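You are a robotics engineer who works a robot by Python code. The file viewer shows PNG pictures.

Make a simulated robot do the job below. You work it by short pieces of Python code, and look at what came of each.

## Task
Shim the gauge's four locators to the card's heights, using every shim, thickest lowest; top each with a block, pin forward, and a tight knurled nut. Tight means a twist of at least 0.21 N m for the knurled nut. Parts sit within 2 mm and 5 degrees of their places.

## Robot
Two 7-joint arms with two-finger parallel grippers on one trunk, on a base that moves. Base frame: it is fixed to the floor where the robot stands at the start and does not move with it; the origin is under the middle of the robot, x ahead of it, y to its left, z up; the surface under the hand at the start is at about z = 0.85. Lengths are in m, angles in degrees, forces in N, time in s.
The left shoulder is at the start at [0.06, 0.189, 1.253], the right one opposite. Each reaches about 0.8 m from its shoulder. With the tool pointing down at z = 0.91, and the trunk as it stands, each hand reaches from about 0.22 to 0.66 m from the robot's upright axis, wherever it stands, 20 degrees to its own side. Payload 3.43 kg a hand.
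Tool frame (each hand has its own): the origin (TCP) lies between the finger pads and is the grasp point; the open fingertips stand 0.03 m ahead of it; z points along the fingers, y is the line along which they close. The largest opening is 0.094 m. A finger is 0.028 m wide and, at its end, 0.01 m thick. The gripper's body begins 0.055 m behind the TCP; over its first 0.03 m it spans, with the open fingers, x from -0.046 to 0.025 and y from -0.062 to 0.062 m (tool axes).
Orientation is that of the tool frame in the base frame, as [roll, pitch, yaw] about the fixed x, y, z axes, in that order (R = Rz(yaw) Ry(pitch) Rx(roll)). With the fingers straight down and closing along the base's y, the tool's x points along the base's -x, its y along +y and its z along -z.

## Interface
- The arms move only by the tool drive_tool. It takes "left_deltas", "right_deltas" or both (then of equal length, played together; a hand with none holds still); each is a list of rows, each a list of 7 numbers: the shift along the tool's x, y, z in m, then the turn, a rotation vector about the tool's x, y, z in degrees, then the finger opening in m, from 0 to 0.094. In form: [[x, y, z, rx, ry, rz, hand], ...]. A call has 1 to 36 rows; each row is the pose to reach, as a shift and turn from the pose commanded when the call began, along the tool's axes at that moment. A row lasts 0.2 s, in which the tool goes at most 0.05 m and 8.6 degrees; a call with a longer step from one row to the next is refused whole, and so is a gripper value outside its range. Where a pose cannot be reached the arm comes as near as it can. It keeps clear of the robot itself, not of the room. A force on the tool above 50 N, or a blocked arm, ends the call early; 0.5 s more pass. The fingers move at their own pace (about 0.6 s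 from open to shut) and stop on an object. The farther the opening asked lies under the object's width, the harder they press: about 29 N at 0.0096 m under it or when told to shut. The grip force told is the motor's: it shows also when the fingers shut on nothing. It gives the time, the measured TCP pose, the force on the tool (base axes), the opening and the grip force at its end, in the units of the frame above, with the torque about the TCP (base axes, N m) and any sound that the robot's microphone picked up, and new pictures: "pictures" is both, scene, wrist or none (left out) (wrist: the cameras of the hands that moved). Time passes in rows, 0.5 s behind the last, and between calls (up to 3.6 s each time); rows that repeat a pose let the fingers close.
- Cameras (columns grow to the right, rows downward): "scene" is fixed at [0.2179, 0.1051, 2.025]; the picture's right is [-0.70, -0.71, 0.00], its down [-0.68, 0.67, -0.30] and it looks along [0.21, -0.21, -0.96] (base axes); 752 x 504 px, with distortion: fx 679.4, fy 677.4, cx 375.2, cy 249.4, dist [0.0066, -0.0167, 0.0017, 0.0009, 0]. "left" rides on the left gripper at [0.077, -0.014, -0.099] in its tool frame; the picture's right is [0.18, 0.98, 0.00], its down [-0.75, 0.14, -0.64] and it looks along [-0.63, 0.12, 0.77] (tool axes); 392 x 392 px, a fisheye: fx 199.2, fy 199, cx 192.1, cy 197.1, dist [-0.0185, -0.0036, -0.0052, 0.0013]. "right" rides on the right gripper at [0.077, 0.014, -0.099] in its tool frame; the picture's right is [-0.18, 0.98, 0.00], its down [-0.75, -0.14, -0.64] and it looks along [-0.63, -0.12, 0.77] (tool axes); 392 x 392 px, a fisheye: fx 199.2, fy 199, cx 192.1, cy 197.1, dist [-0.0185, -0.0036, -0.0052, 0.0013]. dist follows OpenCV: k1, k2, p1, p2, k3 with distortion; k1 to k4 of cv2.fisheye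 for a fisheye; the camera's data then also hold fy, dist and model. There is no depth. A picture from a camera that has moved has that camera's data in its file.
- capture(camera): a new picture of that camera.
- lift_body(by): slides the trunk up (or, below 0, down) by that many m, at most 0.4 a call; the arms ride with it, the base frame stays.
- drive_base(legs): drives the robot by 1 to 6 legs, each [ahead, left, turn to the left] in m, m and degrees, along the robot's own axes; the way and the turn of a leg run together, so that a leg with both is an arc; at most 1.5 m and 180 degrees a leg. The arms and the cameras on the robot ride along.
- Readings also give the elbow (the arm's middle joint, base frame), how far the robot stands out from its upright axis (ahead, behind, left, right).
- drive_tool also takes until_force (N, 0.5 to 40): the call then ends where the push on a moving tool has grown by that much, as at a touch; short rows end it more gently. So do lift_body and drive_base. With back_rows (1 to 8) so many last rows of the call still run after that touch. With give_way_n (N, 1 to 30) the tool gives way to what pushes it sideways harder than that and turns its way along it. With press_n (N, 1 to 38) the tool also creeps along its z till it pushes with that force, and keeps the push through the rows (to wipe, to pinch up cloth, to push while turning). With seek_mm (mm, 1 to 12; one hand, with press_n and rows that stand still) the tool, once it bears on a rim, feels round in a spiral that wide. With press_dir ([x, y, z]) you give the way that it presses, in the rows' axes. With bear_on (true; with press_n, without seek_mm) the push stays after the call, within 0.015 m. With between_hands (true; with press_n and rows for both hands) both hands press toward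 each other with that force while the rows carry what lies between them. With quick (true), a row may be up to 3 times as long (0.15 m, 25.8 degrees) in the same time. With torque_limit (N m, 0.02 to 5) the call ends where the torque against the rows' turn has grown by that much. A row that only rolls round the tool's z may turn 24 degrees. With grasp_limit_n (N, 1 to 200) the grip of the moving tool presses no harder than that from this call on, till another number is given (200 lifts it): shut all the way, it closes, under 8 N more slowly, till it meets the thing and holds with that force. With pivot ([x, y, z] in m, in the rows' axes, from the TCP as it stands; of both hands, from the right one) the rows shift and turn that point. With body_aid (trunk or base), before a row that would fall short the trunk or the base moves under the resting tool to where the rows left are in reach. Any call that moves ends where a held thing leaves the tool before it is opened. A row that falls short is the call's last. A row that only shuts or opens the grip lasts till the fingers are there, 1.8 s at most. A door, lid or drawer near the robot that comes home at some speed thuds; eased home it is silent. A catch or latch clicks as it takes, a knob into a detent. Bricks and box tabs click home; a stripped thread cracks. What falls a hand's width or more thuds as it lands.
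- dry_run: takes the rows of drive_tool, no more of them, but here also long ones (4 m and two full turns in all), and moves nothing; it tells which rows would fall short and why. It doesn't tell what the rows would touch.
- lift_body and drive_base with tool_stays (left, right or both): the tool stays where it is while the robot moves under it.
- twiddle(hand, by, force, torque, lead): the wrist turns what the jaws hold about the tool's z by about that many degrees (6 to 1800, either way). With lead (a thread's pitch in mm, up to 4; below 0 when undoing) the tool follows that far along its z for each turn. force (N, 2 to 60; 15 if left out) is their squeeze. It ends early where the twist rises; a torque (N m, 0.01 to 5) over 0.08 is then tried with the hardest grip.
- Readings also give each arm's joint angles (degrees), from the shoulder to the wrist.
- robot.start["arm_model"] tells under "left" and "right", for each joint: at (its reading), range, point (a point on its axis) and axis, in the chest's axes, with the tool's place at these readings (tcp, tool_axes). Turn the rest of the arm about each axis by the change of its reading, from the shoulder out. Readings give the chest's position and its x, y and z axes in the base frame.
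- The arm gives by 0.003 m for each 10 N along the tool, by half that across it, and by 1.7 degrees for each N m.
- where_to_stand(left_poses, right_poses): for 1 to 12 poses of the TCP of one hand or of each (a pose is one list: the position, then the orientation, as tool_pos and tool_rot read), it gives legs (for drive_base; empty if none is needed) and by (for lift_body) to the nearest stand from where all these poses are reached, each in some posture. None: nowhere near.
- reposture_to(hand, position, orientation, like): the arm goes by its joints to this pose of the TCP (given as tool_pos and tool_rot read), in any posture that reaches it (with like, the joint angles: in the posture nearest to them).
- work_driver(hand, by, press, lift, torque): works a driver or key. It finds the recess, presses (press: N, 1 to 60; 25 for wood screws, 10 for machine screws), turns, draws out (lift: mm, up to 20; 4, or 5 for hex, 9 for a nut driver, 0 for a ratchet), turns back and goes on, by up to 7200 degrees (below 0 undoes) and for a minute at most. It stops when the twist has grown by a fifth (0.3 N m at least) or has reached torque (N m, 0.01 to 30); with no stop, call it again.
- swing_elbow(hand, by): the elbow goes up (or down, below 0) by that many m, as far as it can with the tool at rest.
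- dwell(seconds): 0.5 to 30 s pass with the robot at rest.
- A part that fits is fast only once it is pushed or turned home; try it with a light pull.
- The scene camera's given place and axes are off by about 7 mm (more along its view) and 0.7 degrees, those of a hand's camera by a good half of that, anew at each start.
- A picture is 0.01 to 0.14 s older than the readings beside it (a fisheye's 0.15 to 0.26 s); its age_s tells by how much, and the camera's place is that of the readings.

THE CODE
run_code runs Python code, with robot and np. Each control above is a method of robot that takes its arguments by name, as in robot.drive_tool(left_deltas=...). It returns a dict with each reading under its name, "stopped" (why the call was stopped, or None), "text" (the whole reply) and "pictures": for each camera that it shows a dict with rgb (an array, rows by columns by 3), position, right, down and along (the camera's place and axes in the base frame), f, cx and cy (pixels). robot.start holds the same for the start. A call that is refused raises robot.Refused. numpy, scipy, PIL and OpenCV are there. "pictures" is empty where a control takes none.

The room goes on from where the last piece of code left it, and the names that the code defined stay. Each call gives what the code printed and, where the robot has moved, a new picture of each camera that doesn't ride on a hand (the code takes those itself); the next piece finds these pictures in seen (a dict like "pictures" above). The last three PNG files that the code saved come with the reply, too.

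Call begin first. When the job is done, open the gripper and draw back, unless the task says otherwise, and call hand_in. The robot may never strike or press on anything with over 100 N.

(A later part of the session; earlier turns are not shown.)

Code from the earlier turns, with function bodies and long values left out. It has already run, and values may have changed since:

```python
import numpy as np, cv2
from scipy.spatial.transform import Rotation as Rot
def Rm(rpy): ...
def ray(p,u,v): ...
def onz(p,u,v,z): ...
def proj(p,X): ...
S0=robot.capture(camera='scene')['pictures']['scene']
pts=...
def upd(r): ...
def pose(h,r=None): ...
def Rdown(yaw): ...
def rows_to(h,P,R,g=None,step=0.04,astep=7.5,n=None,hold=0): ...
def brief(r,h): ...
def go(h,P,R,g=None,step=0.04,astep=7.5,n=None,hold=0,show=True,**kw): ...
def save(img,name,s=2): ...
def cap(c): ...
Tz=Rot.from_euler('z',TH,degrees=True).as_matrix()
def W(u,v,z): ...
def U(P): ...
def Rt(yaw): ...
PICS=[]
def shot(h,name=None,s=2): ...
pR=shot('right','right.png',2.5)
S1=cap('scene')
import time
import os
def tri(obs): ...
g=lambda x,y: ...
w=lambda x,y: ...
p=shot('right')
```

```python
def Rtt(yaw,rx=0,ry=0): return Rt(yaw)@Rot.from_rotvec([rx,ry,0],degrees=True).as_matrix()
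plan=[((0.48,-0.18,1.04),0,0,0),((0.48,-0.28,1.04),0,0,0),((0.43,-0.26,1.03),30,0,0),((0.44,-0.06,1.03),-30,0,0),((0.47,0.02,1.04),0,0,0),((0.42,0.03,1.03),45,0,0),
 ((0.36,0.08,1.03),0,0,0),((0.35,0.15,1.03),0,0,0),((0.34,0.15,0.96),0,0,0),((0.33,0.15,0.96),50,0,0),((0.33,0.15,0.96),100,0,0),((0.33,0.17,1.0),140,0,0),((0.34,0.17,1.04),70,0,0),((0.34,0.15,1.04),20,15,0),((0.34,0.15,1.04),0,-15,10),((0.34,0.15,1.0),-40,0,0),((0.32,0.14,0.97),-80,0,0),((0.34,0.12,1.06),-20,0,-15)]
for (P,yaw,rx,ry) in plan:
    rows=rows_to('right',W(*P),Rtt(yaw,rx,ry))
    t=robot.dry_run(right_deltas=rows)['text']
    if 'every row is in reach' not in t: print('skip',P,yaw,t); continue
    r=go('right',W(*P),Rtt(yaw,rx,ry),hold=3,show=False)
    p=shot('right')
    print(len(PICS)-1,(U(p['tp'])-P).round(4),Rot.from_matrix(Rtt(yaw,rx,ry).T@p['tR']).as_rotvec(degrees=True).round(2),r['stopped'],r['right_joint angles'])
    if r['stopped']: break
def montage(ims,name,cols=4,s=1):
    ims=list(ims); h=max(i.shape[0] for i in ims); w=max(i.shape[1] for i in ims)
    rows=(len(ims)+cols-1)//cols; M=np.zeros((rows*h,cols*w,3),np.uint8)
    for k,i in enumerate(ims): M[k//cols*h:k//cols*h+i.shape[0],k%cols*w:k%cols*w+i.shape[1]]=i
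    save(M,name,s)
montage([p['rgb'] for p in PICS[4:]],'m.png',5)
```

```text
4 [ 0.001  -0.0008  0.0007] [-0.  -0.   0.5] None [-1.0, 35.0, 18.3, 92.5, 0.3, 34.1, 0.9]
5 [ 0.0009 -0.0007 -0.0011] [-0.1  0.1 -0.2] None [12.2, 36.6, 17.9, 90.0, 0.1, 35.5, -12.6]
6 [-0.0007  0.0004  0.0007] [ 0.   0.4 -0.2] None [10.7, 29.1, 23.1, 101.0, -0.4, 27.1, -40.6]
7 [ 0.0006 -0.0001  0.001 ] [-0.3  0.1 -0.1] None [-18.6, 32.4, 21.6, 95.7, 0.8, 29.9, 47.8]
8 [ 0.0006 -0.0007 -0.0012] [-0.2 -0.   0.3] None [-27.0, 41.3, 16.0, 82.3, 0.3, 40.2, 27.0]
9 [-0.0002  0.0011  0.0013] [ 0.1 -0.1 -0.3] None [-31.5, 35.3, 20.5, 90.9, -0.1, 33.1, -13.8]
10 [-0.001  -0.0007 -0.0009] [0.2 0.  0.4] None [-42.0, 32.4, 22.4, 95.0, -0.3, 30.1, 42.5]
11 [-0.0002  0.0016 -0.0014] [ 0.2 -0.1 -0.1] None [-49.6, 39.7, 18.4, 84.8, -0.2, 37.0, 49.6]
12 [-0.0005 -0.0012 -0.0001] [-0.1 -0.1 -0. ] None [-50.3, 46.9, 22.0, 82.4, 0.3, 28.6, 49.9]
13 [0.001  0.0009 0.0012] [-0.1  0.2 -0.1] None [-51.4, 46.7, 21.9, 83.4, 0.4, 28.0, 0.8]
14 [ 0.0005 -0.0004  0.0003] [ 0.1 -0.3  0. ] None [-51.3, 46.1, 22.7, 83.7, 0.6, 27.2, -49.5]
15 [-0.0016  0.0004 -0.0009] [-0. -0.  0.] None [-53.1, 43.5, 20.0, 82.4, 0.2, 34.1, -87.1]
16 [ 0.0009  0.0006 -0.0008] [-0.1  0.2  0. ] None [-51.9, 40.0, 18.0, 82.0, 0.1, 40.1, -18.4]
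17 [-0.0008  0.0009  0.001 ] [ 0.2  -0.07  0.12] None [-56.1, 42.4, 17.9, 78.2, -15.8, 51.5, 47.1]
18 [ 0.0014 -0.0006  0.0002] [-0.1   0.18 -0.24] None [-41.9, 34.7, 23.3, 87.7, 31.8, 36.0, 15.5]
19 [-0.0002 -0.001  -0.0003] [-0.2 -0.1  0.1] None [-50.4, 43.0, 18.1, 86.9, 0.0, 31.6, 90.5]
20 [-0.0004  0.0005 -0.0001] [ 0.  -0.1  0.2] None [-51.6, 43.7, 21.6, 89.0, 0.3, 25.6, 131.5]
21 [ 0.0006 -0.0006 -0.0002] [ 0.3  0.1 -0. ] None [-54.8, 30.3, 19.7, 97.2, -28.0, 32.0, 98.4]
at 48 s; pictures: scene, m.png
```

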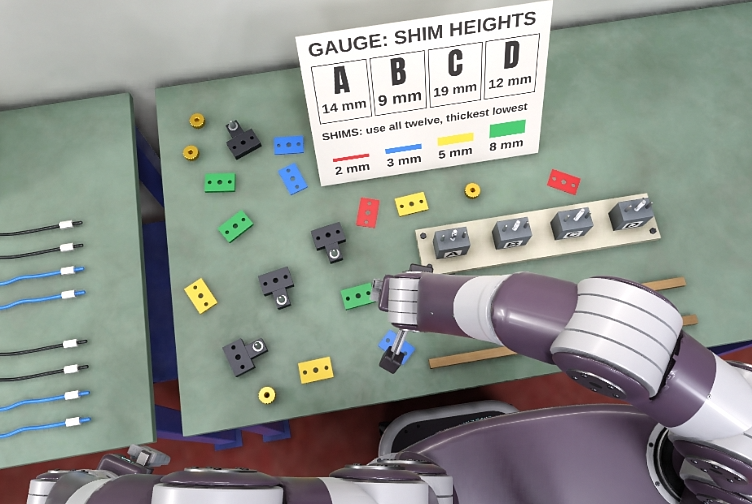

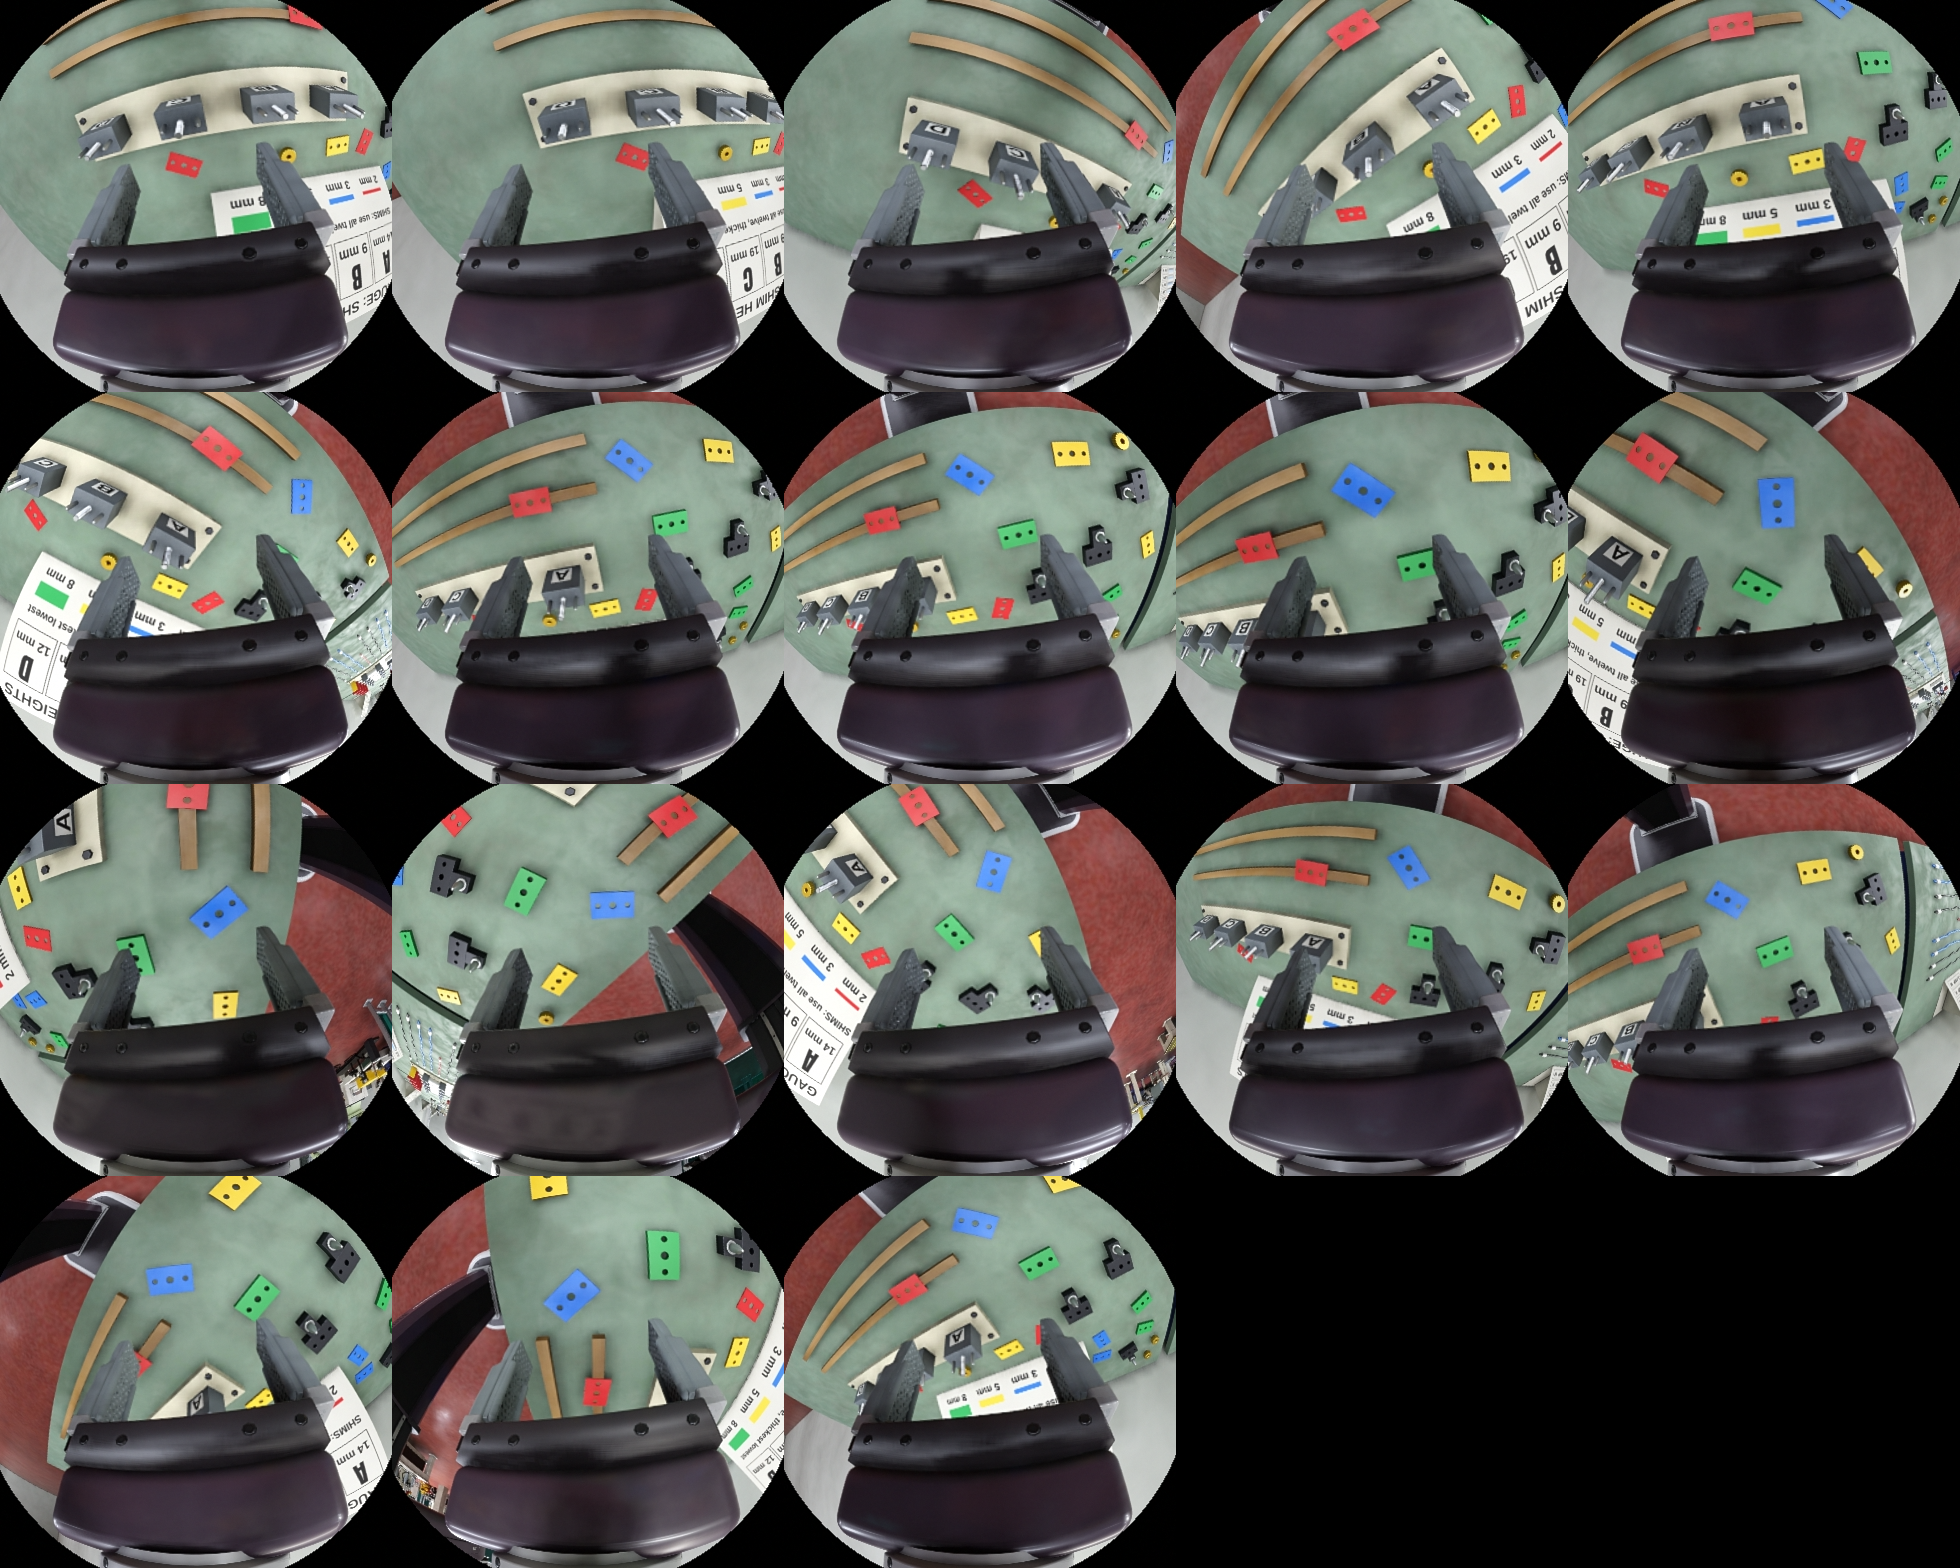

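```python
RPARK=(W(0.25,-0.48,1.13),Rt(-40)); LPARK=(W(0.12,0.52,1.13),Rt(60))
r=go('right',W(0.36,-0.15,1.12),Rt(0),show=False)
r=go('right',*RPARK)
r=go('left',W(0.33,0.35,1.10),Rt(20))
n0=len(PICS)
plan=[((0.36,0.35,1.03),0,0,0),((0.46,0.38,1.03),0,0,0),((0.48,0.30,0.99),-30,0,0),((0.36,0.25,1.03),0,0,0),((0.35,0.22,0.96),0,0,0),((0.33,0.22,0.96),50,0,0),((0.33,0.22,0.96),100,0,0),((0.33,0.22,1.0),140,0,0),((0.34,0.2,1.04),70,0,0),((0.34,0.2,1.04),20,15,0),((0.34,0.2,1.04),0,-15,10),((0.34,0.2,1.0),-40,0,0),((0.32,0.2,0.97),-80,0,0),((0.32,0.2,1.0),-130,0,0),((0.34,0.15,1.06),-20,0,-15),((0.40,0.08,1.04),0,0,0),((0.47,0.02,1.04),0,0,0),((0.47,-0.08,1.04),0,0,0),((0.46,-0.18,1.04),-20,0,0)]
for (P,yaw,rx,ry) in plan:
    rows=rows_to('left',W(*P),Rtt(yaw,rx,ry))
    t=robot.dry_run(left_deltas=rows)['text']
    if 'every row is in reach' not in t: print('skip',P,yaw,t); continue
    r=go('left',W(*P),Rtt(yaw,rx,ry),hold=3,show=False)
    p=shot('left')
    print(len(PICS)-1,(U(p['tp'])-P).round(4),Rot.from_matrix(Rtt(yaw,rx,ry).T@p['tR']).as_rotvec(degrees=True).round(2),r['stopped'],r['left_joint angles'],r['chest position'])
    if r['stopped']: break
montage([p['rgb'] for p in PICS[n0:]],'m.png',5)
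```

```text
right t 52.0 pos [-0.0776, -0.5356, 1.1321] rot [-179.6, 0.1, 104.3] F [0.2, 0.0, 0.2] T [-0.02, 0.04, -0.01] w 0.0939 gf 0.1 stop None
left t 53.9 pos [0.472, 0.0905, 1.1007] rot [179.5, -0.2, 164.4] F [-0.9, -0.4, 0.7] T [-0.01, 0.0, -0.01] w 0.0939 gf 0.0 stop None
22 [0.0019 0.001  0.0007] [ 0.2 -0.4  0. ] None [28.8, 23.0, 27.6, 107.6, 1.2, 21.5, -29.7] [0.0002, 0.0004, 1.253]
23 [-0.0004 -0.0012 -0.0004] [-0.2 -0.   0.4] None [25.7, 38.8, 19.2, 85.8, -0.2, 36.1, -25.8] [0.0002, 0.0004, 1.253]
24 [-0.0013 -0.0008  0.0019] [ 0.2 -0.3 -0.2] None [15.3, 41.8, 21.9, 85.7, 1.0, 30.6, -45.9] [0.0005, -0.0001, 1.253]
25 [-0.0008  0.0007 -0.0002] [-0.   0.1  0. ] None [12.0, 17.8, 31.2, 114.0, 0.3, 17.0, -12.1] [0.0006, 0.0, 1.253]
26 [0.0001 0.0009 0.0004] [-0.   0.2  0. ] None [6.6, 27.3, 37.6, 110.0, 1.0, 5.2, -7.5] [-0.0003, -0.0016, 1.2543]
27 [ 0.0008 -0.0022 -0.0003] [ 0.2 -0.1 -0.1] None [6.7, 23.6, 40.7, 112.9, 2.4, 2.5, 41.2] [0.001, -0.0021, 1.2492]
28 [-0.0005  0.0018 -0.0007] [0.2 0.  0.1] None [7.3, 22.7, 41.6, 112.5, 0.5, 3.0, 92.3] [0.0016, -0.0026, 1.2478]
29 [-0.0002 -0.0013 -0.0009] [ 0.2 -0.2  0.1] None [6.5, 14.4, 39.2, 116.1, -1.6, 10.2, 135.1] [0.001, -0.0011, 1.2452]
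30 [-0.0002  0.0005  0.001 ] [-0.2  0.  -0.1] None [2.7, 9.6, 34.3, 117.6, 0.1, 18.7, 67.4] [0.0009, -0.0011, 1.2452]
31 [-0.     -0.0013  0.0007] [ 0.1   0.1  -0.03] None [13.5, -4.9, 56.4, 105.8, 36.6, 25.7, -27.0] [0.0007, -0.0009, 1.2452]
32 [0.0004 0.0015 0.0002] [-0.17 -0.21  0.06] None [-7.0, 10.0, 43.2, 103.1, -22.6, 37.6, 26.9] [0.0008, -0.001, 1.2452]
33 [-0.0005 -0.     -0.0015] [ 0.2  0.1 -0.2] None [2.6, 14.5, 40.3, 113.3, 0.4, 12.1, -42.7] [0.0007, -0.0011, 1.2452]
34 [-0.0004 -0.0005  0.0001] [-0.3 -0.1  0.3] None [2.7, 16.7, 44.7, 114.0, 0.2, 4.2, -83.1] [0.001, -0.0011, 1.2452]
35 [ 0.0011 -0.0009  0.0013] [ 0.2 -0.1  0. ] None [2.8, 10.5, 42.5, 116.3, 0.4, 10.9, -133.0] [0.0012, -0.001, 1.2412]
36 [ 0.      0.0015 -0.0013] [ 0.05 -0.   -0.19] None [-4.3, -2.2, 39.1, 126.2, 61.4, 4.7, -76.0] [0.001, -0.0009, 1.2412]
37 [-0.001  -0.0001  0.0015] [0.  0.  0.1] None [-17.5, 27.4, 18.2, 109.9, 0.1, 24.4, 17.5] [0.0002, -0.0019, 1.2494]
38 [-0.0008  0.0006 -0.0009] [ 0.  -0.1  0.1] None [-22.1, 40.5, 11.9, 90.6, 0.0, 36.8, 22.2] [0.0002, -0.0018, 1.2494]
39 [ 0.0027 -0.0003 -0.0017] [ 0.  -0.1  0. ] None [-32.9, 49.4, 7.7, 77.5, 0.0, 45.3, 33.0] [0.0003, -0.0021, 1.2494]
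40 [0.001  0.0076 0.0024] [ 0.2 -0.1 -1.5] None [-41.8, 59.8, 2.5, 62.4, 0.2, 55.1, 23.3] [-0.0007, -0.003, 1.2486]
at 91 s; pictures: scene, m.png
```

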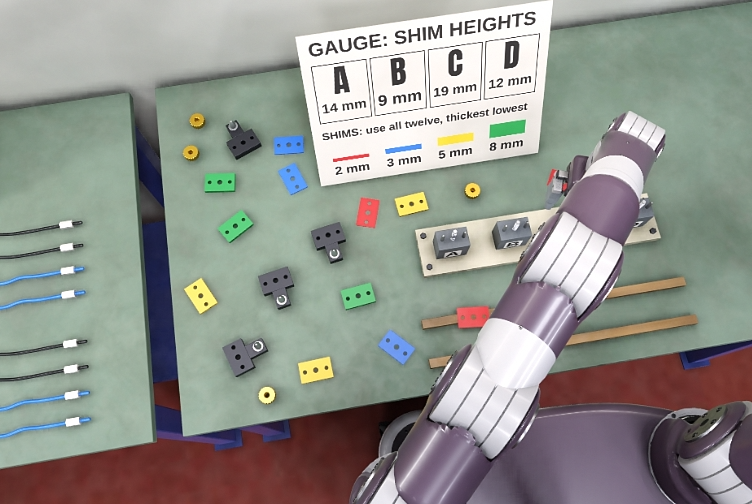

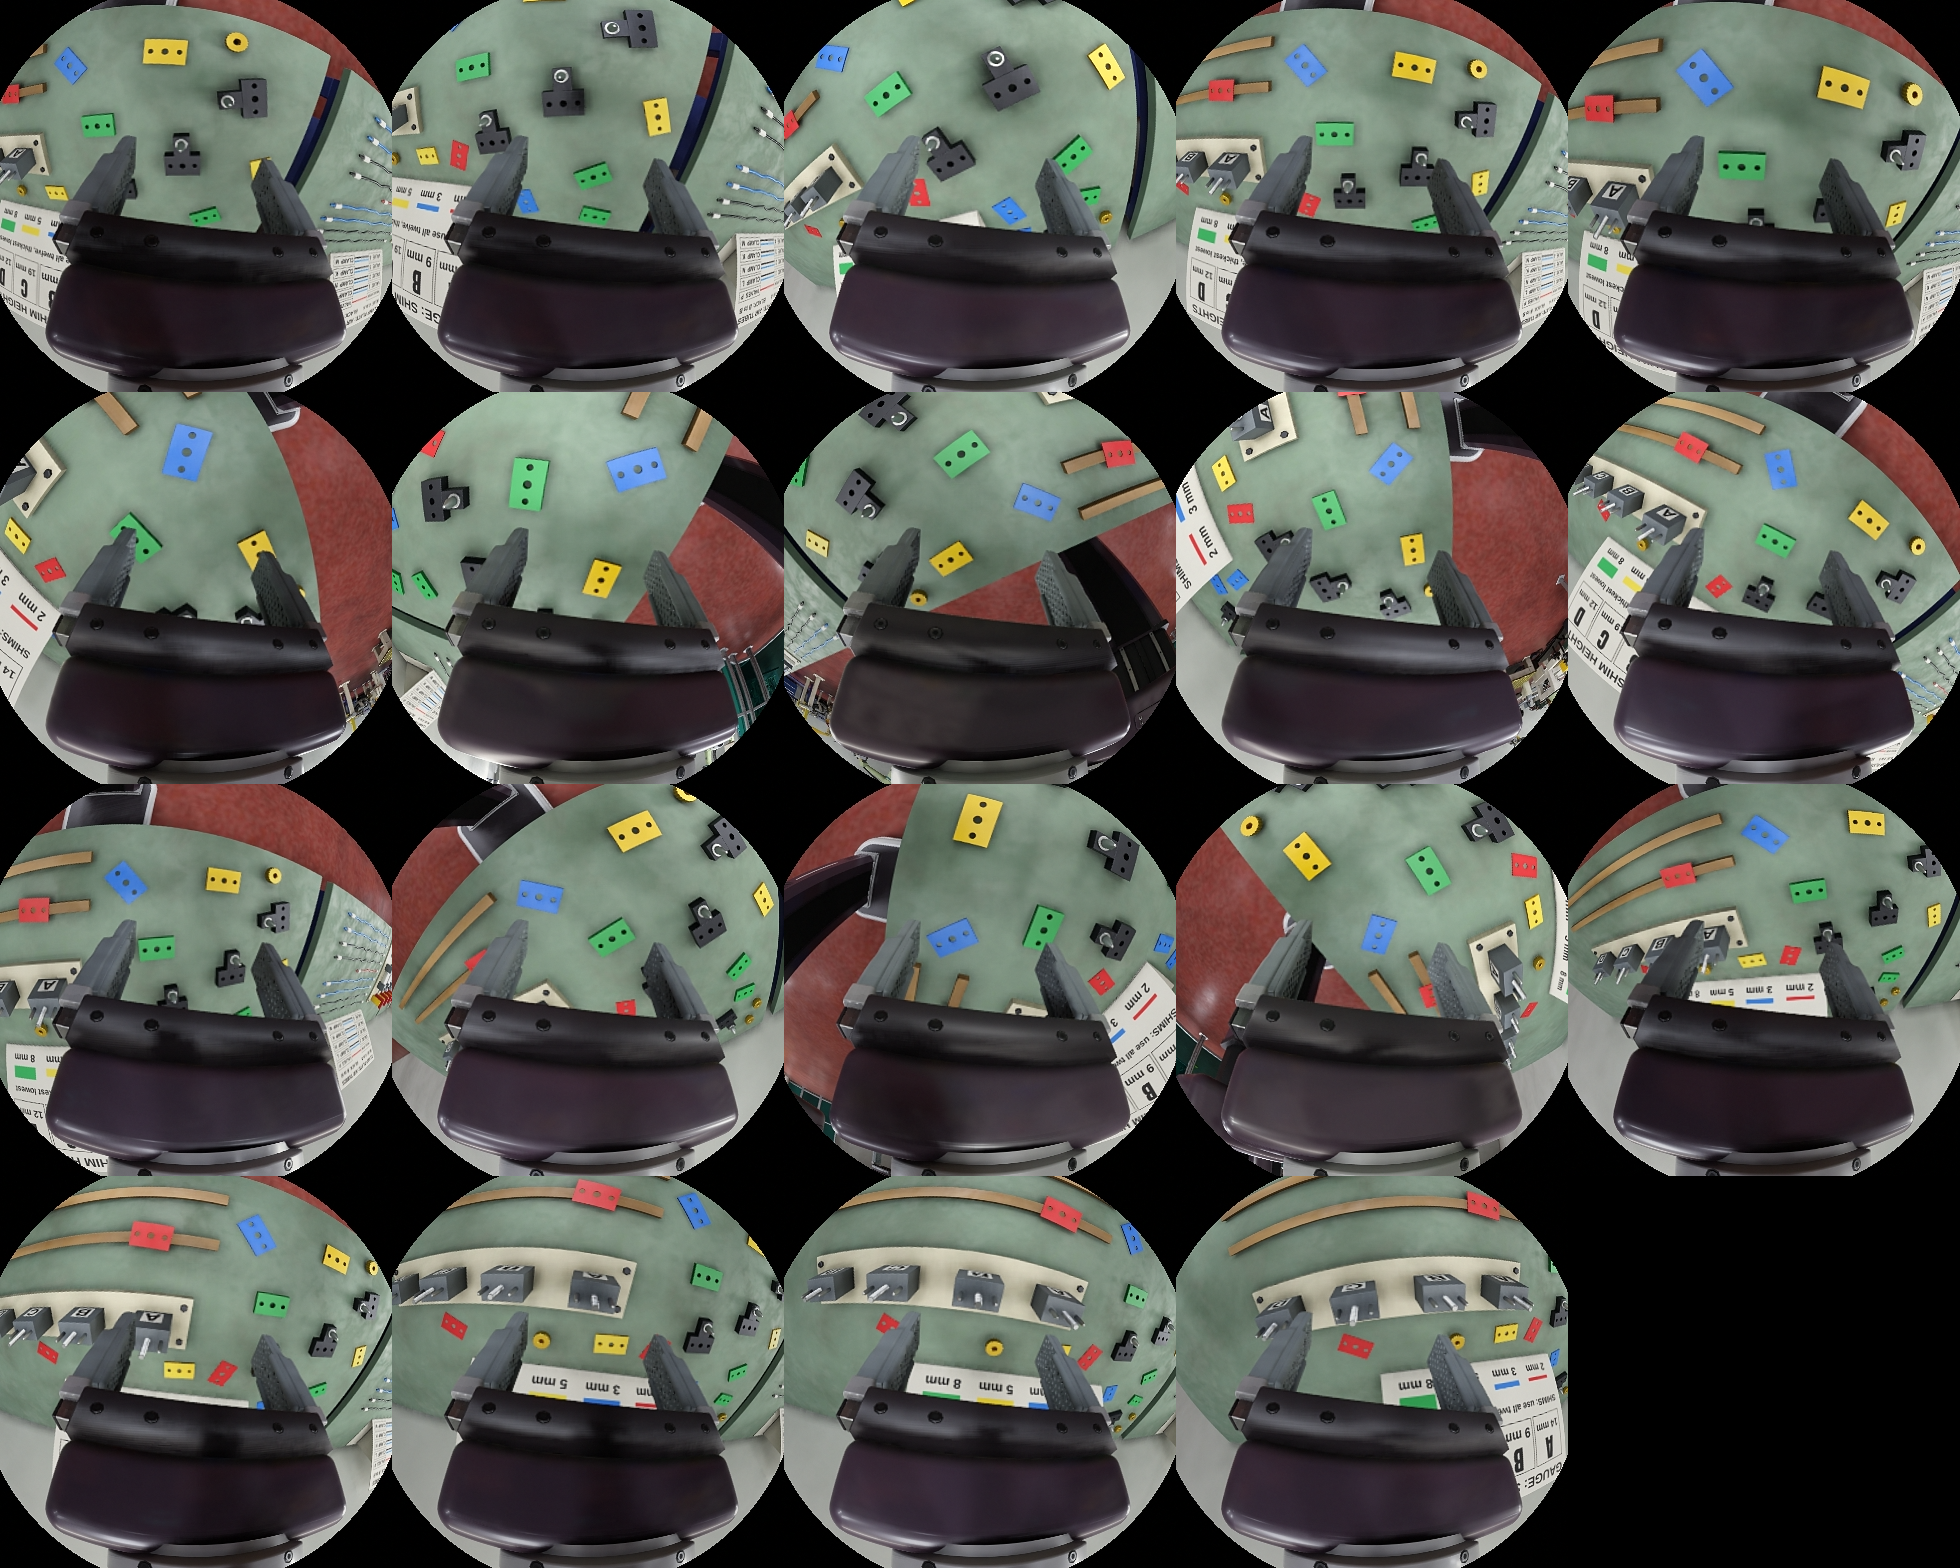

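```python
r=go('left',W(0.40,0.25,1.08),Rt(0))
import pickle
pickle.dump(PICS,open('pics.pkl','wb'))
from scipy.optimize import least_squares
from scipy import ndimage as ndi
# nominal mounts
MNT={}
for h in ['left','right']:
    ps=[p for p in PICS if p['h']==h]
    Rs=[p['tR'].T@np.stack([p['right'],p['down'],p['along']],1) for p in ps]
    ts=np.array([p['tR'].T@(p['position']-p['tp']) for p in ps])
    Rm_=Rot.from_matrix(Rs).mean().as_matrix()
    MNT[h]=(Rm_,ts.mean(0)); print(h,ts.mean(0).round(5),ts.std(0).round(5),Rm_.round(4))
CAL={'left':np.zeros(6),'right':np.zeros(6)}
def toolU(p):
    Rc=Rot.from_matrix(np.stack([p['right'],p['down'],p['along']],1)).as_matrix()
    R=Rc@MNT[p['h']][0].T
    return Tz.T@p['tp'],Tz.T@R
def mount(h,cal=None):
    c=CAL[h] if cal is None else cal
    return Rot.from_rotvec(c[3:6]).as_matrix()@MNT[h][0],MNT[h][1]+c[:3]
def camU(p,cal=None,tool=False):
    Rc,tc=mount(p['h'],cal)
    if not tool:
        t,R=toolU(p); Rc,tc=R@Rc,t+R@tc
    q=dict(p); q['position']=tc; q['right'],q['down'],q['along']=Rc.T; q['Rc']=Rc
    return q
SS=4
def _rays(p):
    n=392*SS; a=(np.arange(n)+.5)/SS-.5
    u,v=np.meshgrid(a,a); x=(u-p['cx'])/p['f']; y=(v-p['cy'])/p['fy']; td=np.hypot(x,y); k=p['dist']; t=td.copy()
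    for _ in range(12): t=td/(1+k[0]*t**2+k[1]*t**4+k[2]*t**6+k[3]*t**8)
    s=np.sin(t)/np.maximum(td,1e-9)
    return np.stack([x*s,y*s,np.cos(t)],-1).astype(np.float32)
RAYS=_rays(PICS[0])
def Rz(a): 
    c,s=np.cos(np.radians(a)),np.sin(np.radians(a)); return np.array([[c,-s,0],[s,c,0],[0,0,1.]])
NB=6
def cast(prims,o,D):
    # prims in object frame; returns label image (0 = nothing), depth
    T=np.full(D.shape[:-1],9.,np.float32); Lb=np.zeros(D.shape[:-1],np.int16)
    dx,dy,dz=[np.where(np.abs(D[...,i])<1e-7,np.float32(1e-7),D[...,i]) for i in range(3)]
    o=[np.float32(x) for x in o]; A=dx*dx+dy*dy
    for k,P in enumerate(prims):
        base=20*k
        if P[0]=='box':
            lo,hi,holes=P[1],P[2],P[3]
            tn=[];tf=[]
            for i,d in enumerate((dx,dy,dz)):
                a=np.float32(lo[i]-o[i])/d;b=np.float32(hi[i]-o[i])/d; tn.append(np.minimum(a,b));tf.append(np.maximum(a,b))
            t0=np.maximum(np.maximum(tn[0],tn[1]),tn[2]); t1=np.minimum(np.minimum(tf[0],tf[1]),tf[2])
            hit=(t0<t1)&(t0>0)
            lab=np.where(t0==tn[2],1,np.where(t0==tn[0],2,3)).astype(np.int16)
            for (hx,hy,hr) in holes:
                ex=np.float32(o[0]-hx);ey=np.float32(o[1]-hy)
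                m=hit&(lab==1)&((ex+dx*t0)**2+(ey+dy*t0)**2<hr*hr)
                if m.any():
                    B=ex*dx[m]+ey*dy[m];C=ex*ex+ey*ey-hr*hr
                    te=(-B+np.sqrt(np.maximum(B*B-A[m]*C,0)))/A[m]
                    wall=te<tf[2][m]
                    lab[m]=np.where(wall,4,5); t0[m]=np.where(wall,te,8.)
            m=hit&(t0<T); T[m]=t0[m]; Lb[m]=lab[m]+base
        else:
            _,cx,cy,z0,z1,r0,r1=P[:7]
            s=np.float32((r1-r0)/(z1-z0)); ex=np.float32(o[0]-cx);ey=np.float32(o[1]-cy); ro=np.float32(r0+s*(o[2]-z0))
            a=A-s*s*dz*dz; B=ex*dx+ey*dy-ro*s*dz; C=ex*ex+ey*ey-ro*ro
            disc=B*B-a*C; sq=np.sqrt(np.maximum(disc,0))
            t=(-B-sq)/np.where(np.abs(a)<1e-9,1e-9,a); z=o[2]+dz*t
            m=(disc>0)&(z>z0)&(z<z1)&(t>0)&(t<T)
            if m.any():
                px=ex+dx[m]*t[m];py=ey+dy[m]*t[m]
                sn=(px*ey-py*ex)/np.maximum(np.hypot(px,py)*np.hypot(ex,ey),1e-12)
                nb=P[7] if len(P)>7 else NB
                T[m]=t[m]; Lb[m]=base+6+np.clip(((sn+1)/2*nb).astype(int),0,nb-1)
            zc,rc=(z1,r1) if o[2]>z1 else (z0,r0)
            t=np.float32(zc-o[2])/dz; m=((ex+dx*t)**2+(ey+dy*t)**2<rc*rc)&(t>0)&(t<T)
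            T[m]=t[m];Lb[m]=base+1
    return Lb,T
def corners(prims):
    C=[]
    for P in prims:
        if P[0]=='box': lo,hi=P[1],P[2]
        else: r=max(P[5],P[6]); lo=(P[1]-r,P[2]-r,P[3]);hi=(P[1]+r,P[2]+r,P[4])
        C+=[[x,y,z] for x in (lo[0],hi[0]) for y in (lo[1],hi[1]) for z in (lo[2],hi[2])]
    return np.array(C)
SIG={'left':0.6,'right':0.6}
class View:
    def __init__(s,q,prims,t,R,mask=None,band=3,pad=8):
        s.q=q; uv=proj(q,corners(prims)@R.T+t)
        s.x0,s.y0=np.clip(np.floor(uv.min(0))-pad,0,391).astype(int); s.x1,s.y1=np.clip(np.ceil(uv.max(0))+pad,1,392).astype(int)
        s.I=q['rgb'][s.y0:s.y1,s.x0:s.x1].astype(np.float32); s.D=RAYS[s.y0*SS:s.y1*SS,s.x0*SS:s.x1*SS]
        s.ok=np.ones(s.I.shape[:2],bool) if mask is None else ~mask[s.y0:s.y1,s.x0:s.x1]
        s.band=band; s.sig=SIG[q['h']]; s.setup(prims,t,R)
    def lab(s,prims,t,R):
        return cast(prims,R.T@(s.q['position']-t),s.D@(R.T@s.q['Rc']).T.astype(np.float32))[0]
    def cov(s,m):
        h,w=s.I.shape[:2]
        return cv2.GaussianBlur(cv2.resize(m.astype(np.float32),(w,h),interpolation=cv2.INTER_AREA),(0,0),s.sig)
    def setup(s,prims,t,R):
        L=s.lab(prims,t,R); sil=s.cov(L>0)>0.3
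        d=ndi.distance_transform_edt(~sil); s.use=(d<=s.band)&s.ok; s.frac=(sil&s.ok).sum()/max(sil.sum(),1)
        w=((d>2.0)&s.ok).astype(np.float32)
        s.bg=(cv2.GaussianBlur(s.I*w[...,None],(0,0),2.0)+1e-4*s.I[w>0].mean(0) if w.sum() else s.I*0)/(cv2.GaussianBlur(w,(0,0),2.0)[...,None]+1e-4)
        s.ao=cv2.GaussianBlur(sil.astype(np.float32),(0,0),2.0)
        s.labs=[l for l in np.unique(L) if l>0]; s.w=np.ones(s.use.sum(),np.float32)
        yy,xx=np.mgrid[:L.shape[0]//SS,:L.shape[1]//SS]; s.xx=((xx-xx.mean())/30)[s.use]; s.yy=((yy-yy.mean())/30)[s.use]
        s.big=[l for l in s.labs if (L==l).sum()>150*SS*SS]
        s.res(prims,t,R,True)
    def res(s,prims,t,R,rew=False,img=False):
        L=s.lab(prims,t,R); cs=[s.cov(L==l)[s.use] for l in s.labs]; b=1-np.sum(cs,0)
        for l in s.big:
            c=cs[s.labs.index(l)]; cs+= [c*s.xx,c*s.yy]
        A=np.stack(cs+[b*(s.ao[s.use]-0.1)],1).astype(float); Y=s.I[s.use]-b[:,None]*s.bg[s.use]
        for it in range(3 if rew else 1):
            Aw=A*s.w[:,None]; c=np.linalg.solve(Aw.T@Aw+1e-3*np.eye(A.shape[1]),Aw.T@(Y*s.w[:,None])); e=Y-A@c
            if rew: s.w=(1/np.sqrt(1+(np.linalg.norm(e,axis=1)/25)**2)).astype(np.float32)
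        s.rms=np.sqrt((e**2).mean())
        if img:
            M=s.I.copy(); M[s.use]-=e; E=np.full_like(M,128); E[s.use]+=2*e
            return np.clip(np.hstack([s.I,M,E]),0,255).astype(np.uint8)
        return (e*s.w[:,None]).ravel()
def gn(f,x0,steps,qs,masks=None,iters=6,band=3,outer=2):
    # f(x,i)->(prims,t,R)
    x=np.array(x0,float); steps=np.array(steps,float); free=np.nonzero(steps)[0]
    for o in range(outer):
        Vs=[View(q,*f(x,i),mask=None if masks is None else masks[i],band=band) for i,q in enumerate(qs)]
        F=lambda x,rew=False: np.concatenate([V.res(*f(x,i),rew) for i,V in enumerate(Vs)])
        for it in range(iters):
            e=F(x,True); J=[]
            for j in free:
                d=np.zeros(len(x)); d[j]=steps[j]; J.append((F(x+d)-F(x-d))/2)
            J=np.array(J).T; H=J.T@J; dxx=-np.linalg.solve(H+1e-6*np.eye(len(free))*np.trace(H)/len(free)+1e-9*np.eye(len(free)),J.T@e)
            dxx*=min(1,8/max(np.abs(dxx).max(),1e-9))
            best=(e@e,0)
            for a in (1,2.2):
                xn=x.copy(); xn[free]+=a*dxx*steps[free]; en=F(xn)
                if en@en<best[0]: best=(en@en,a)
            if best[1]==0: break
            x[free]+=best[1]*dxx*steps[free]
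            if np.abs(dxx).max()<0.08: break
    F(x)
    return x,Vs
SH=dict(L=0.050,W=0.032,r0=0.004,r1=0.003,s=0.0165)
def shim(t,d=None):
    d=d or SH   # long axis along object y; origin at the bottom centre
    return [('box',(-d['W']/2,-d['L']/2,0),(d['W']/2,d['L']/2,t),[(0,0,d['r0']),(0,d['s'],d['r1']),(0,-d['s'],d['r1'])])]
p=PICS[26]; q=camU(p)
save(p['rgb'][40:200,90:330],'a.png',6)
```

```text
left t 93.8 pos [0.4697, -0.0301, 1.0792] rot [-179.8, 0.2, 144.1] F [-0.8, 0.7, -0.5] T [-0.01, 0.04, 0.01] w 0.0939 gf 0.0 stop None
left [ 0.07749 -0.0145  -0.09833] [0.00072 0.00069 0.00086] [[ 1.842e-01 -7.534e-01 -6.312e-01]
 [ 9.829e-01  1.414e-01  1.180e-01]
 [ 4.000e-04 -6.421e-01  7.666e-01]]
right [ 0.07664  0.01465 -0.09879] [0.00081 0.00115 0.00084] [[-1.843e-01 -7.535e-01 -6.311e-01]
 [ 9.829e-01 -1.415e-01 -1.181e-01]
 [-3.000e-04 -6.420e-01  7.667e-01]]
at 94 s; pictures: scene, a.png
```

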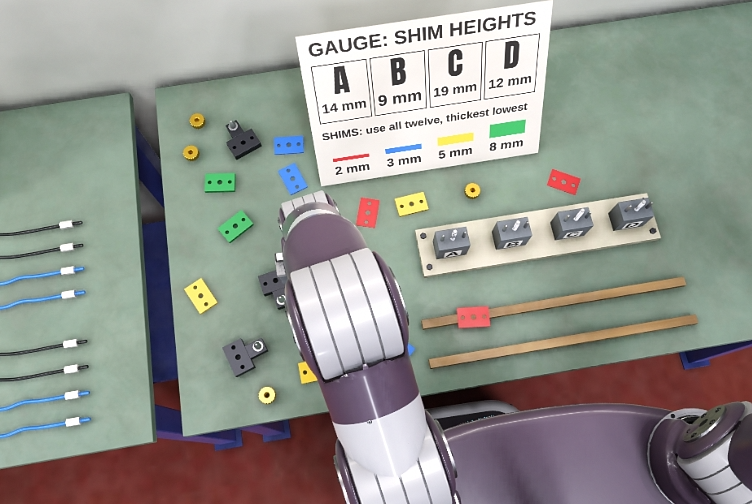

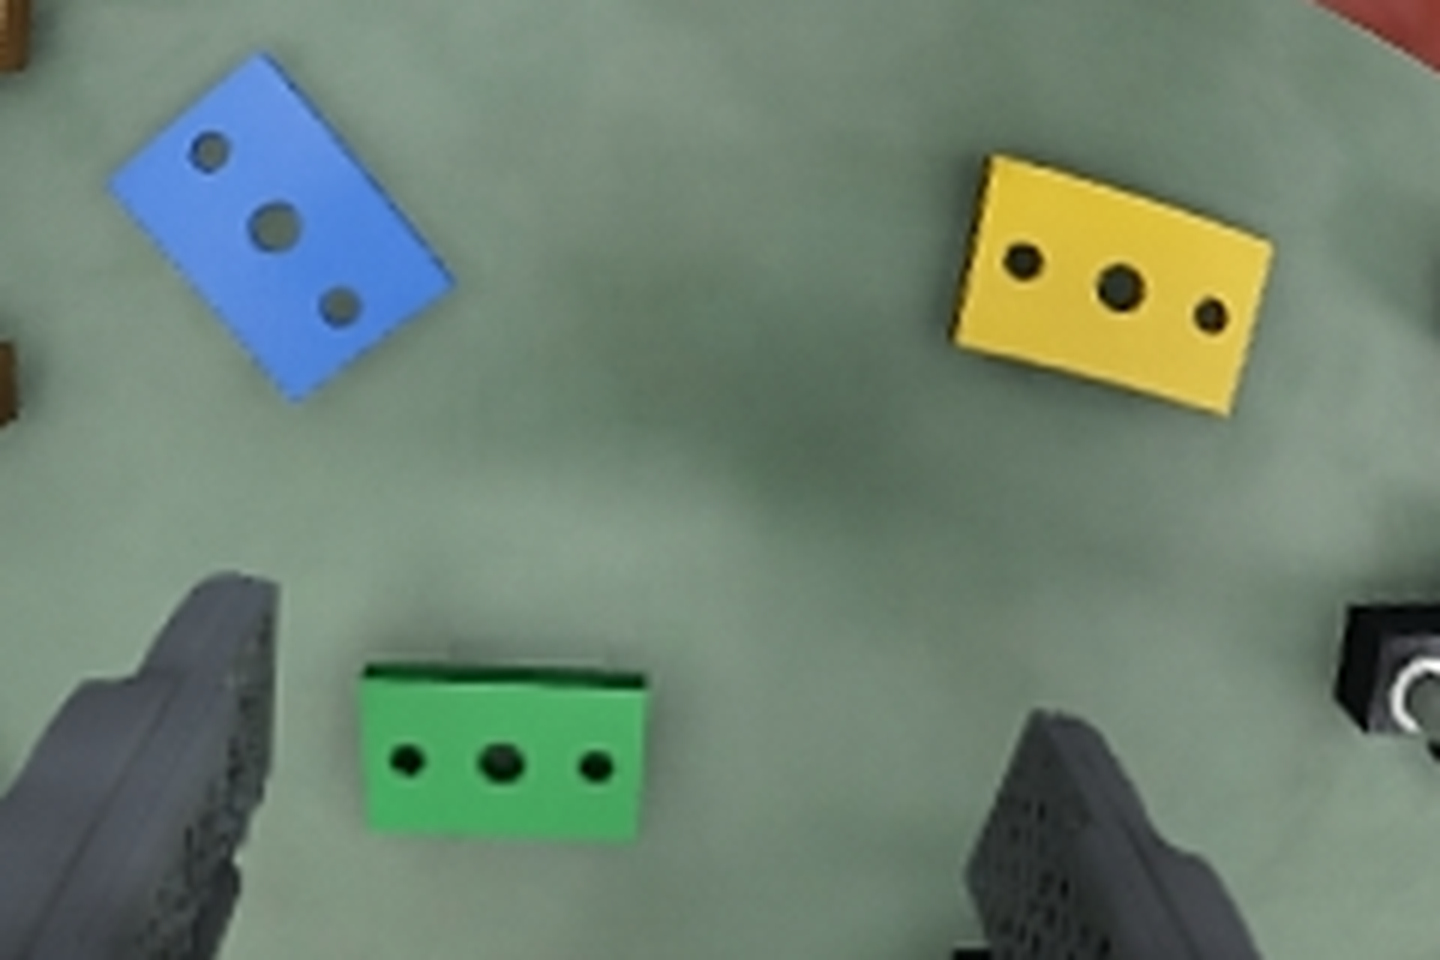

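```python
def toolU(p,src='cam'):
    Rc=Rot.from_matrix(np.stack([p['right'],p['down'],p['along']],1)).as_matrix()
    R=Rc@MNT[p['h']][0].T
    t=p['position']-R@MNT[p['h']][1]
    return Tz.T@t,Tz.T@R
THK=dict(r=0.002,b=0.003,y=0.005,g=0.008)
def colmask(rgb,c):
    hsv=cv2.cvtColor(rgb,cv2.COLOR_RGB2HSV); H,S,V=[hsv[...,i].astype(int) for i in range(3)]
    return dict(r=((H<8)|(H>170))&(S>110)&(V>150),b=(H>100)&(H<118)&(S>100)&(V>120),y=(H>19)&(H<33)&(S>110)&(V>150),g=(H>55)&(H<78)&(S>105)&(V>100))[c]
def rectify(q,img,c,z,half=0.045,res=0.0005):
    a=np.arange(-half,half,res); X,Y=np.meshgrid(a,a,indexing='ij')
    uv=proj(q,np.stack([c[0]+X.ravel(),c[1]+Y.ravel(),np.full(X.size,z)],1)).reshape(X.shape+(2,)).astype(np.float32)
    return cv2.remap(img,uv[...,0],uv[...,1],cv2.INTER_LINEAR),a
def blob(q,col,c,z):
    im,a=rectify(q,q['rgb'],c,z,0.05); m=ndi.binary_fill_holes(colmask(im,col)); lb,n=ndi.label(m)
    best=None
    for i in range(1,n+1):
        ii,jj=np.nonzero(lb==i)
        if len(ii)<2500: continue
        P=np.stack([a[ii],a[jj]],1); mu=P.mean(0)
        if best is None or np.linalg.norm(mu)<np.linalg.norm(best[0]): best=(mu,P)
    if best is None: return None
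    mu,P=best; w,v=np.linalg.eigh(np.cov(P.T)); d=v[:,1]
    yaw=(np.degrees(np.arctan2(d[1],d[0]))-90+90)%180-90
    return c[0]+mu[0],c[1]+mu[1],yaw,len(P)*0.25,np.sqrt(12*w)
ZT=0.85
SP={k:U(onz(S0,*pts[k],0.85))[:2] for k in pts if k[0] in 'rbyg' and len(k)==2}
q=camU(PICS[26])
for k in ['b3','y3','g3']:
    b=blob(q,k[0],SP[k],ZT+THK[k[0]]); print(k,b)
    f=lambda x,i:(shim(THK[k[0]],dict(L=x[3],W=x[4],r0=x[5],r1=x[6],s=x[7])),np.array([x[0],x[1],ZT]),Rz(x[2]))
    t0=time.time()
    x,Vs=gn(f,[*b[:3],0.045,0.03,0.0037,0.0028,0.015],[2e-4,2e-4,.4,3e-4,3e-4,2e-4,2e-4,2e-4],[q])
    print(x.round(5),Vs[0].rms,time.time()-t0)
    save(Vs[0].res(*f(x,0),img=True),k+'.png',5)
```

```text
b3 (np.float64(0.2979042743263327), np.float64(0.1533097960392108), np.float64(-45.05710699746189), 2014.75, array([0.03621729, 0.05549569]))
[ 2.97910e-01  1.53040e-01 -4.55478e+01  5.43200e-02  3.48300e-02
  4.64000e-03  3.62000e-03  1.87700e-02] 4.400577484992515 1.2177023887634277
y3 (np.float64(0.2776178106683505), np.float64(0.2958879427708782), np.float64(4.273229921223702), 1935.75, array([0.03527602, 0.05478523]))
[2.77700e-01 2.96060e-01 4.22242e+00 5.27100e-02 3.57200e-02 4.50000e-03
 3.40000e-03 1.87000e-02] 12.858581209020691 0.809307336807251
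g3 (np.float64(0.39509775554816157), np.float64(0.2065530825875441), np.float64(7.686561717540258), 1902.75, array([0.03489569, 0.05433119]))
[3.95530e-01 2.06520e-01 7.45108e+00 5.44400e-02 3.48100e-02 4.51000e-03
 3.44000e-03 1.85800e-02] 6.1508599614243655 0.7966980934143066
at 94 s; pictures: b3.png, y3.png, g3.png
```

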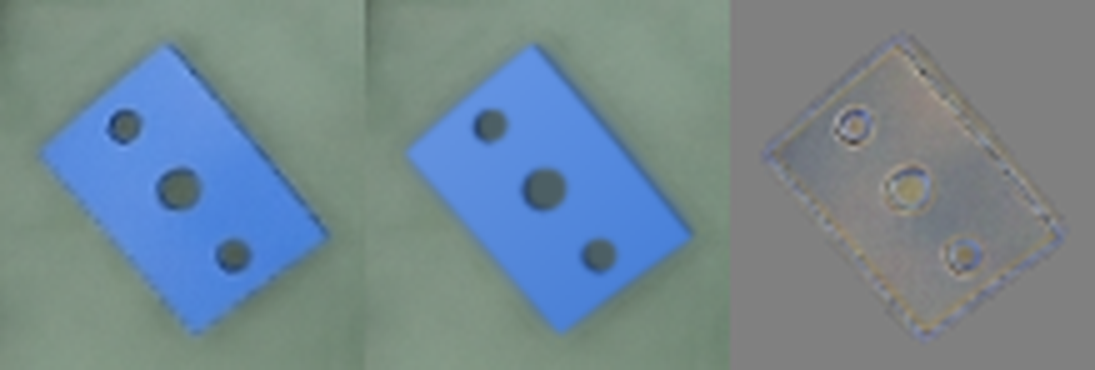

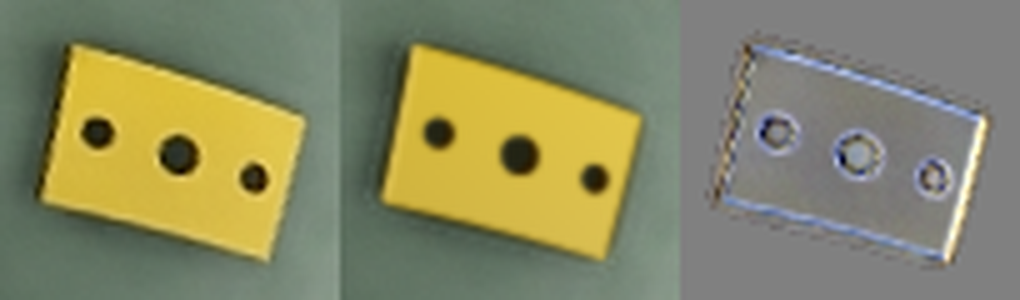

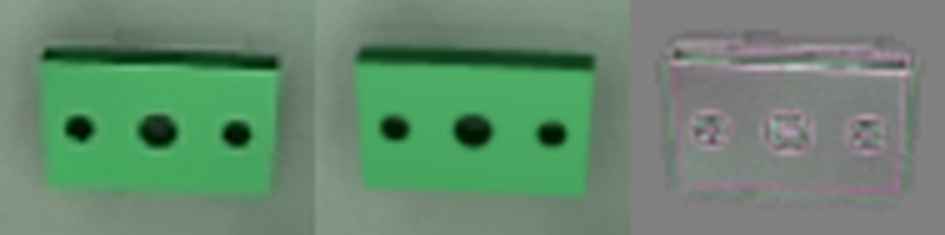

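```python
PSF={'left':(0.5,0.5),'right':(0.5,0.5)}
def _cov(s,m):
    h,w=s.I.shape[:2]; sg,k=PSF[s.q['h']]
    a=cv2.GaussianBlur(cv2.resize(m.astype(np.float32),(w,h),interpolation=cv2.INTER_AREA),(5,5),sg)
    return a+k*(a-cv2.GaussianBlur(a,(7,7),1.0))
View.cov=_cov
SH=dict(L=0.0543,W=0.0349,r0=0.0045,r1=0.0034,s=0.0186)
for h,idx in [('left',26),('right',12)]:
    q=camU(PICS[idx]); fits=[]
    for k in ['b3','y3']:
        b=blob(q,k[0],SP[k],ZT+THK[k[0]])
        f=lambda x,i,k=k:(shim(THK[k[0]],dict(L=x[3],W=x[4],r0=x[5],r1=x[6],s=x[7])),np.array([x[0],x[1],ZT]),Rz(x[2]))
        x,Vs=gn(f,[*b[:3],*SH.values()],[2e-4,2e-4,.4,3e-4,3e-4,2e-4,2e-4,2e-4],[q]); fits.append((f,x)); print(h,k,x.round(5))
    res={}
    for sg in (0.3,0.45,0.55,0.7):
        for kk in (0,0.3,0.6,1.0):
            PSF[h]=(sg,kk); res[(sg,kk)]=np.mean([View(q,*f(x,0)).rms for f,x in fits])
    PSF[h]=min(res,key=res.get); print(h,PSF[h],res[PSF[h]],res[(0.55,0)])
# masks of the open gripper
GM={}
for h in ['left','right']:
    A=np.array([p['rgb'] for p in PICS if p['h']==h]).astype(float)
    chroma=np.median(np.abs(A[...,1]-A[...,2])+np.abs(A[...,1]-A[...,0]),0); sd=(A[...,1]-A[...,2]).std(0)+(A[...,0]-A[...,1]).std(0)
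    m=ndi.binary_opening((sd<9),iterations=1); m=ndi.binary_fill_holes(m[::1])&m|m
    yy,xx=np.mgrid[:392,:392]; m|=np.hypot(xx-192,yy-197)>200; m[260:]=True
    lb,n=ndi.label(m); m=np.isin(lb,[lb[300,200],lb[0,0],lb[0,391]])
    GM[h]=ndi.binary_dilation(m,iterations=2)
montage([np.where(GM[h][...,None],PICS[i]['rgb']//2+np.array([100,0,0],np.uint8),PICS[i]['rgb']) for h,i in [('left',26),('right',12)]],'m.png',2,2)
```

```text
left b3 [ 2.978900e-01  1.530300e-01 -4.551236e+01  5.395000e-02  3.457000e-02
  4.750000e-03  3.720000e-03  1.873000e-02]
left y3 [2.77700e-01 2.95920e-01 4.16374e+00 5.51700e-02 3.53900e-02 4.54000e-03
 3.46000e-03 1.87100e-02]
left (0.55, 0.6) 6.378388922058939 6.81035996738921
right b3 [ 3.039600e-01  1.508600e-01 -4.583055e+01  5.396000e-02  3.355000e-02
  4.880000e-03  3.820000e-03  1.903000e-02]
right y3 [2.84120e-01 2.97410e-01 3.68133e+00 5.67500e-02 3.60700e-02 4.62000e-03
 3.52000e-03 1.91800e-02]
right (0.55, 0.3) 6.953804641145595 7.028543965480924
at 94 s; pictures: m.png
```

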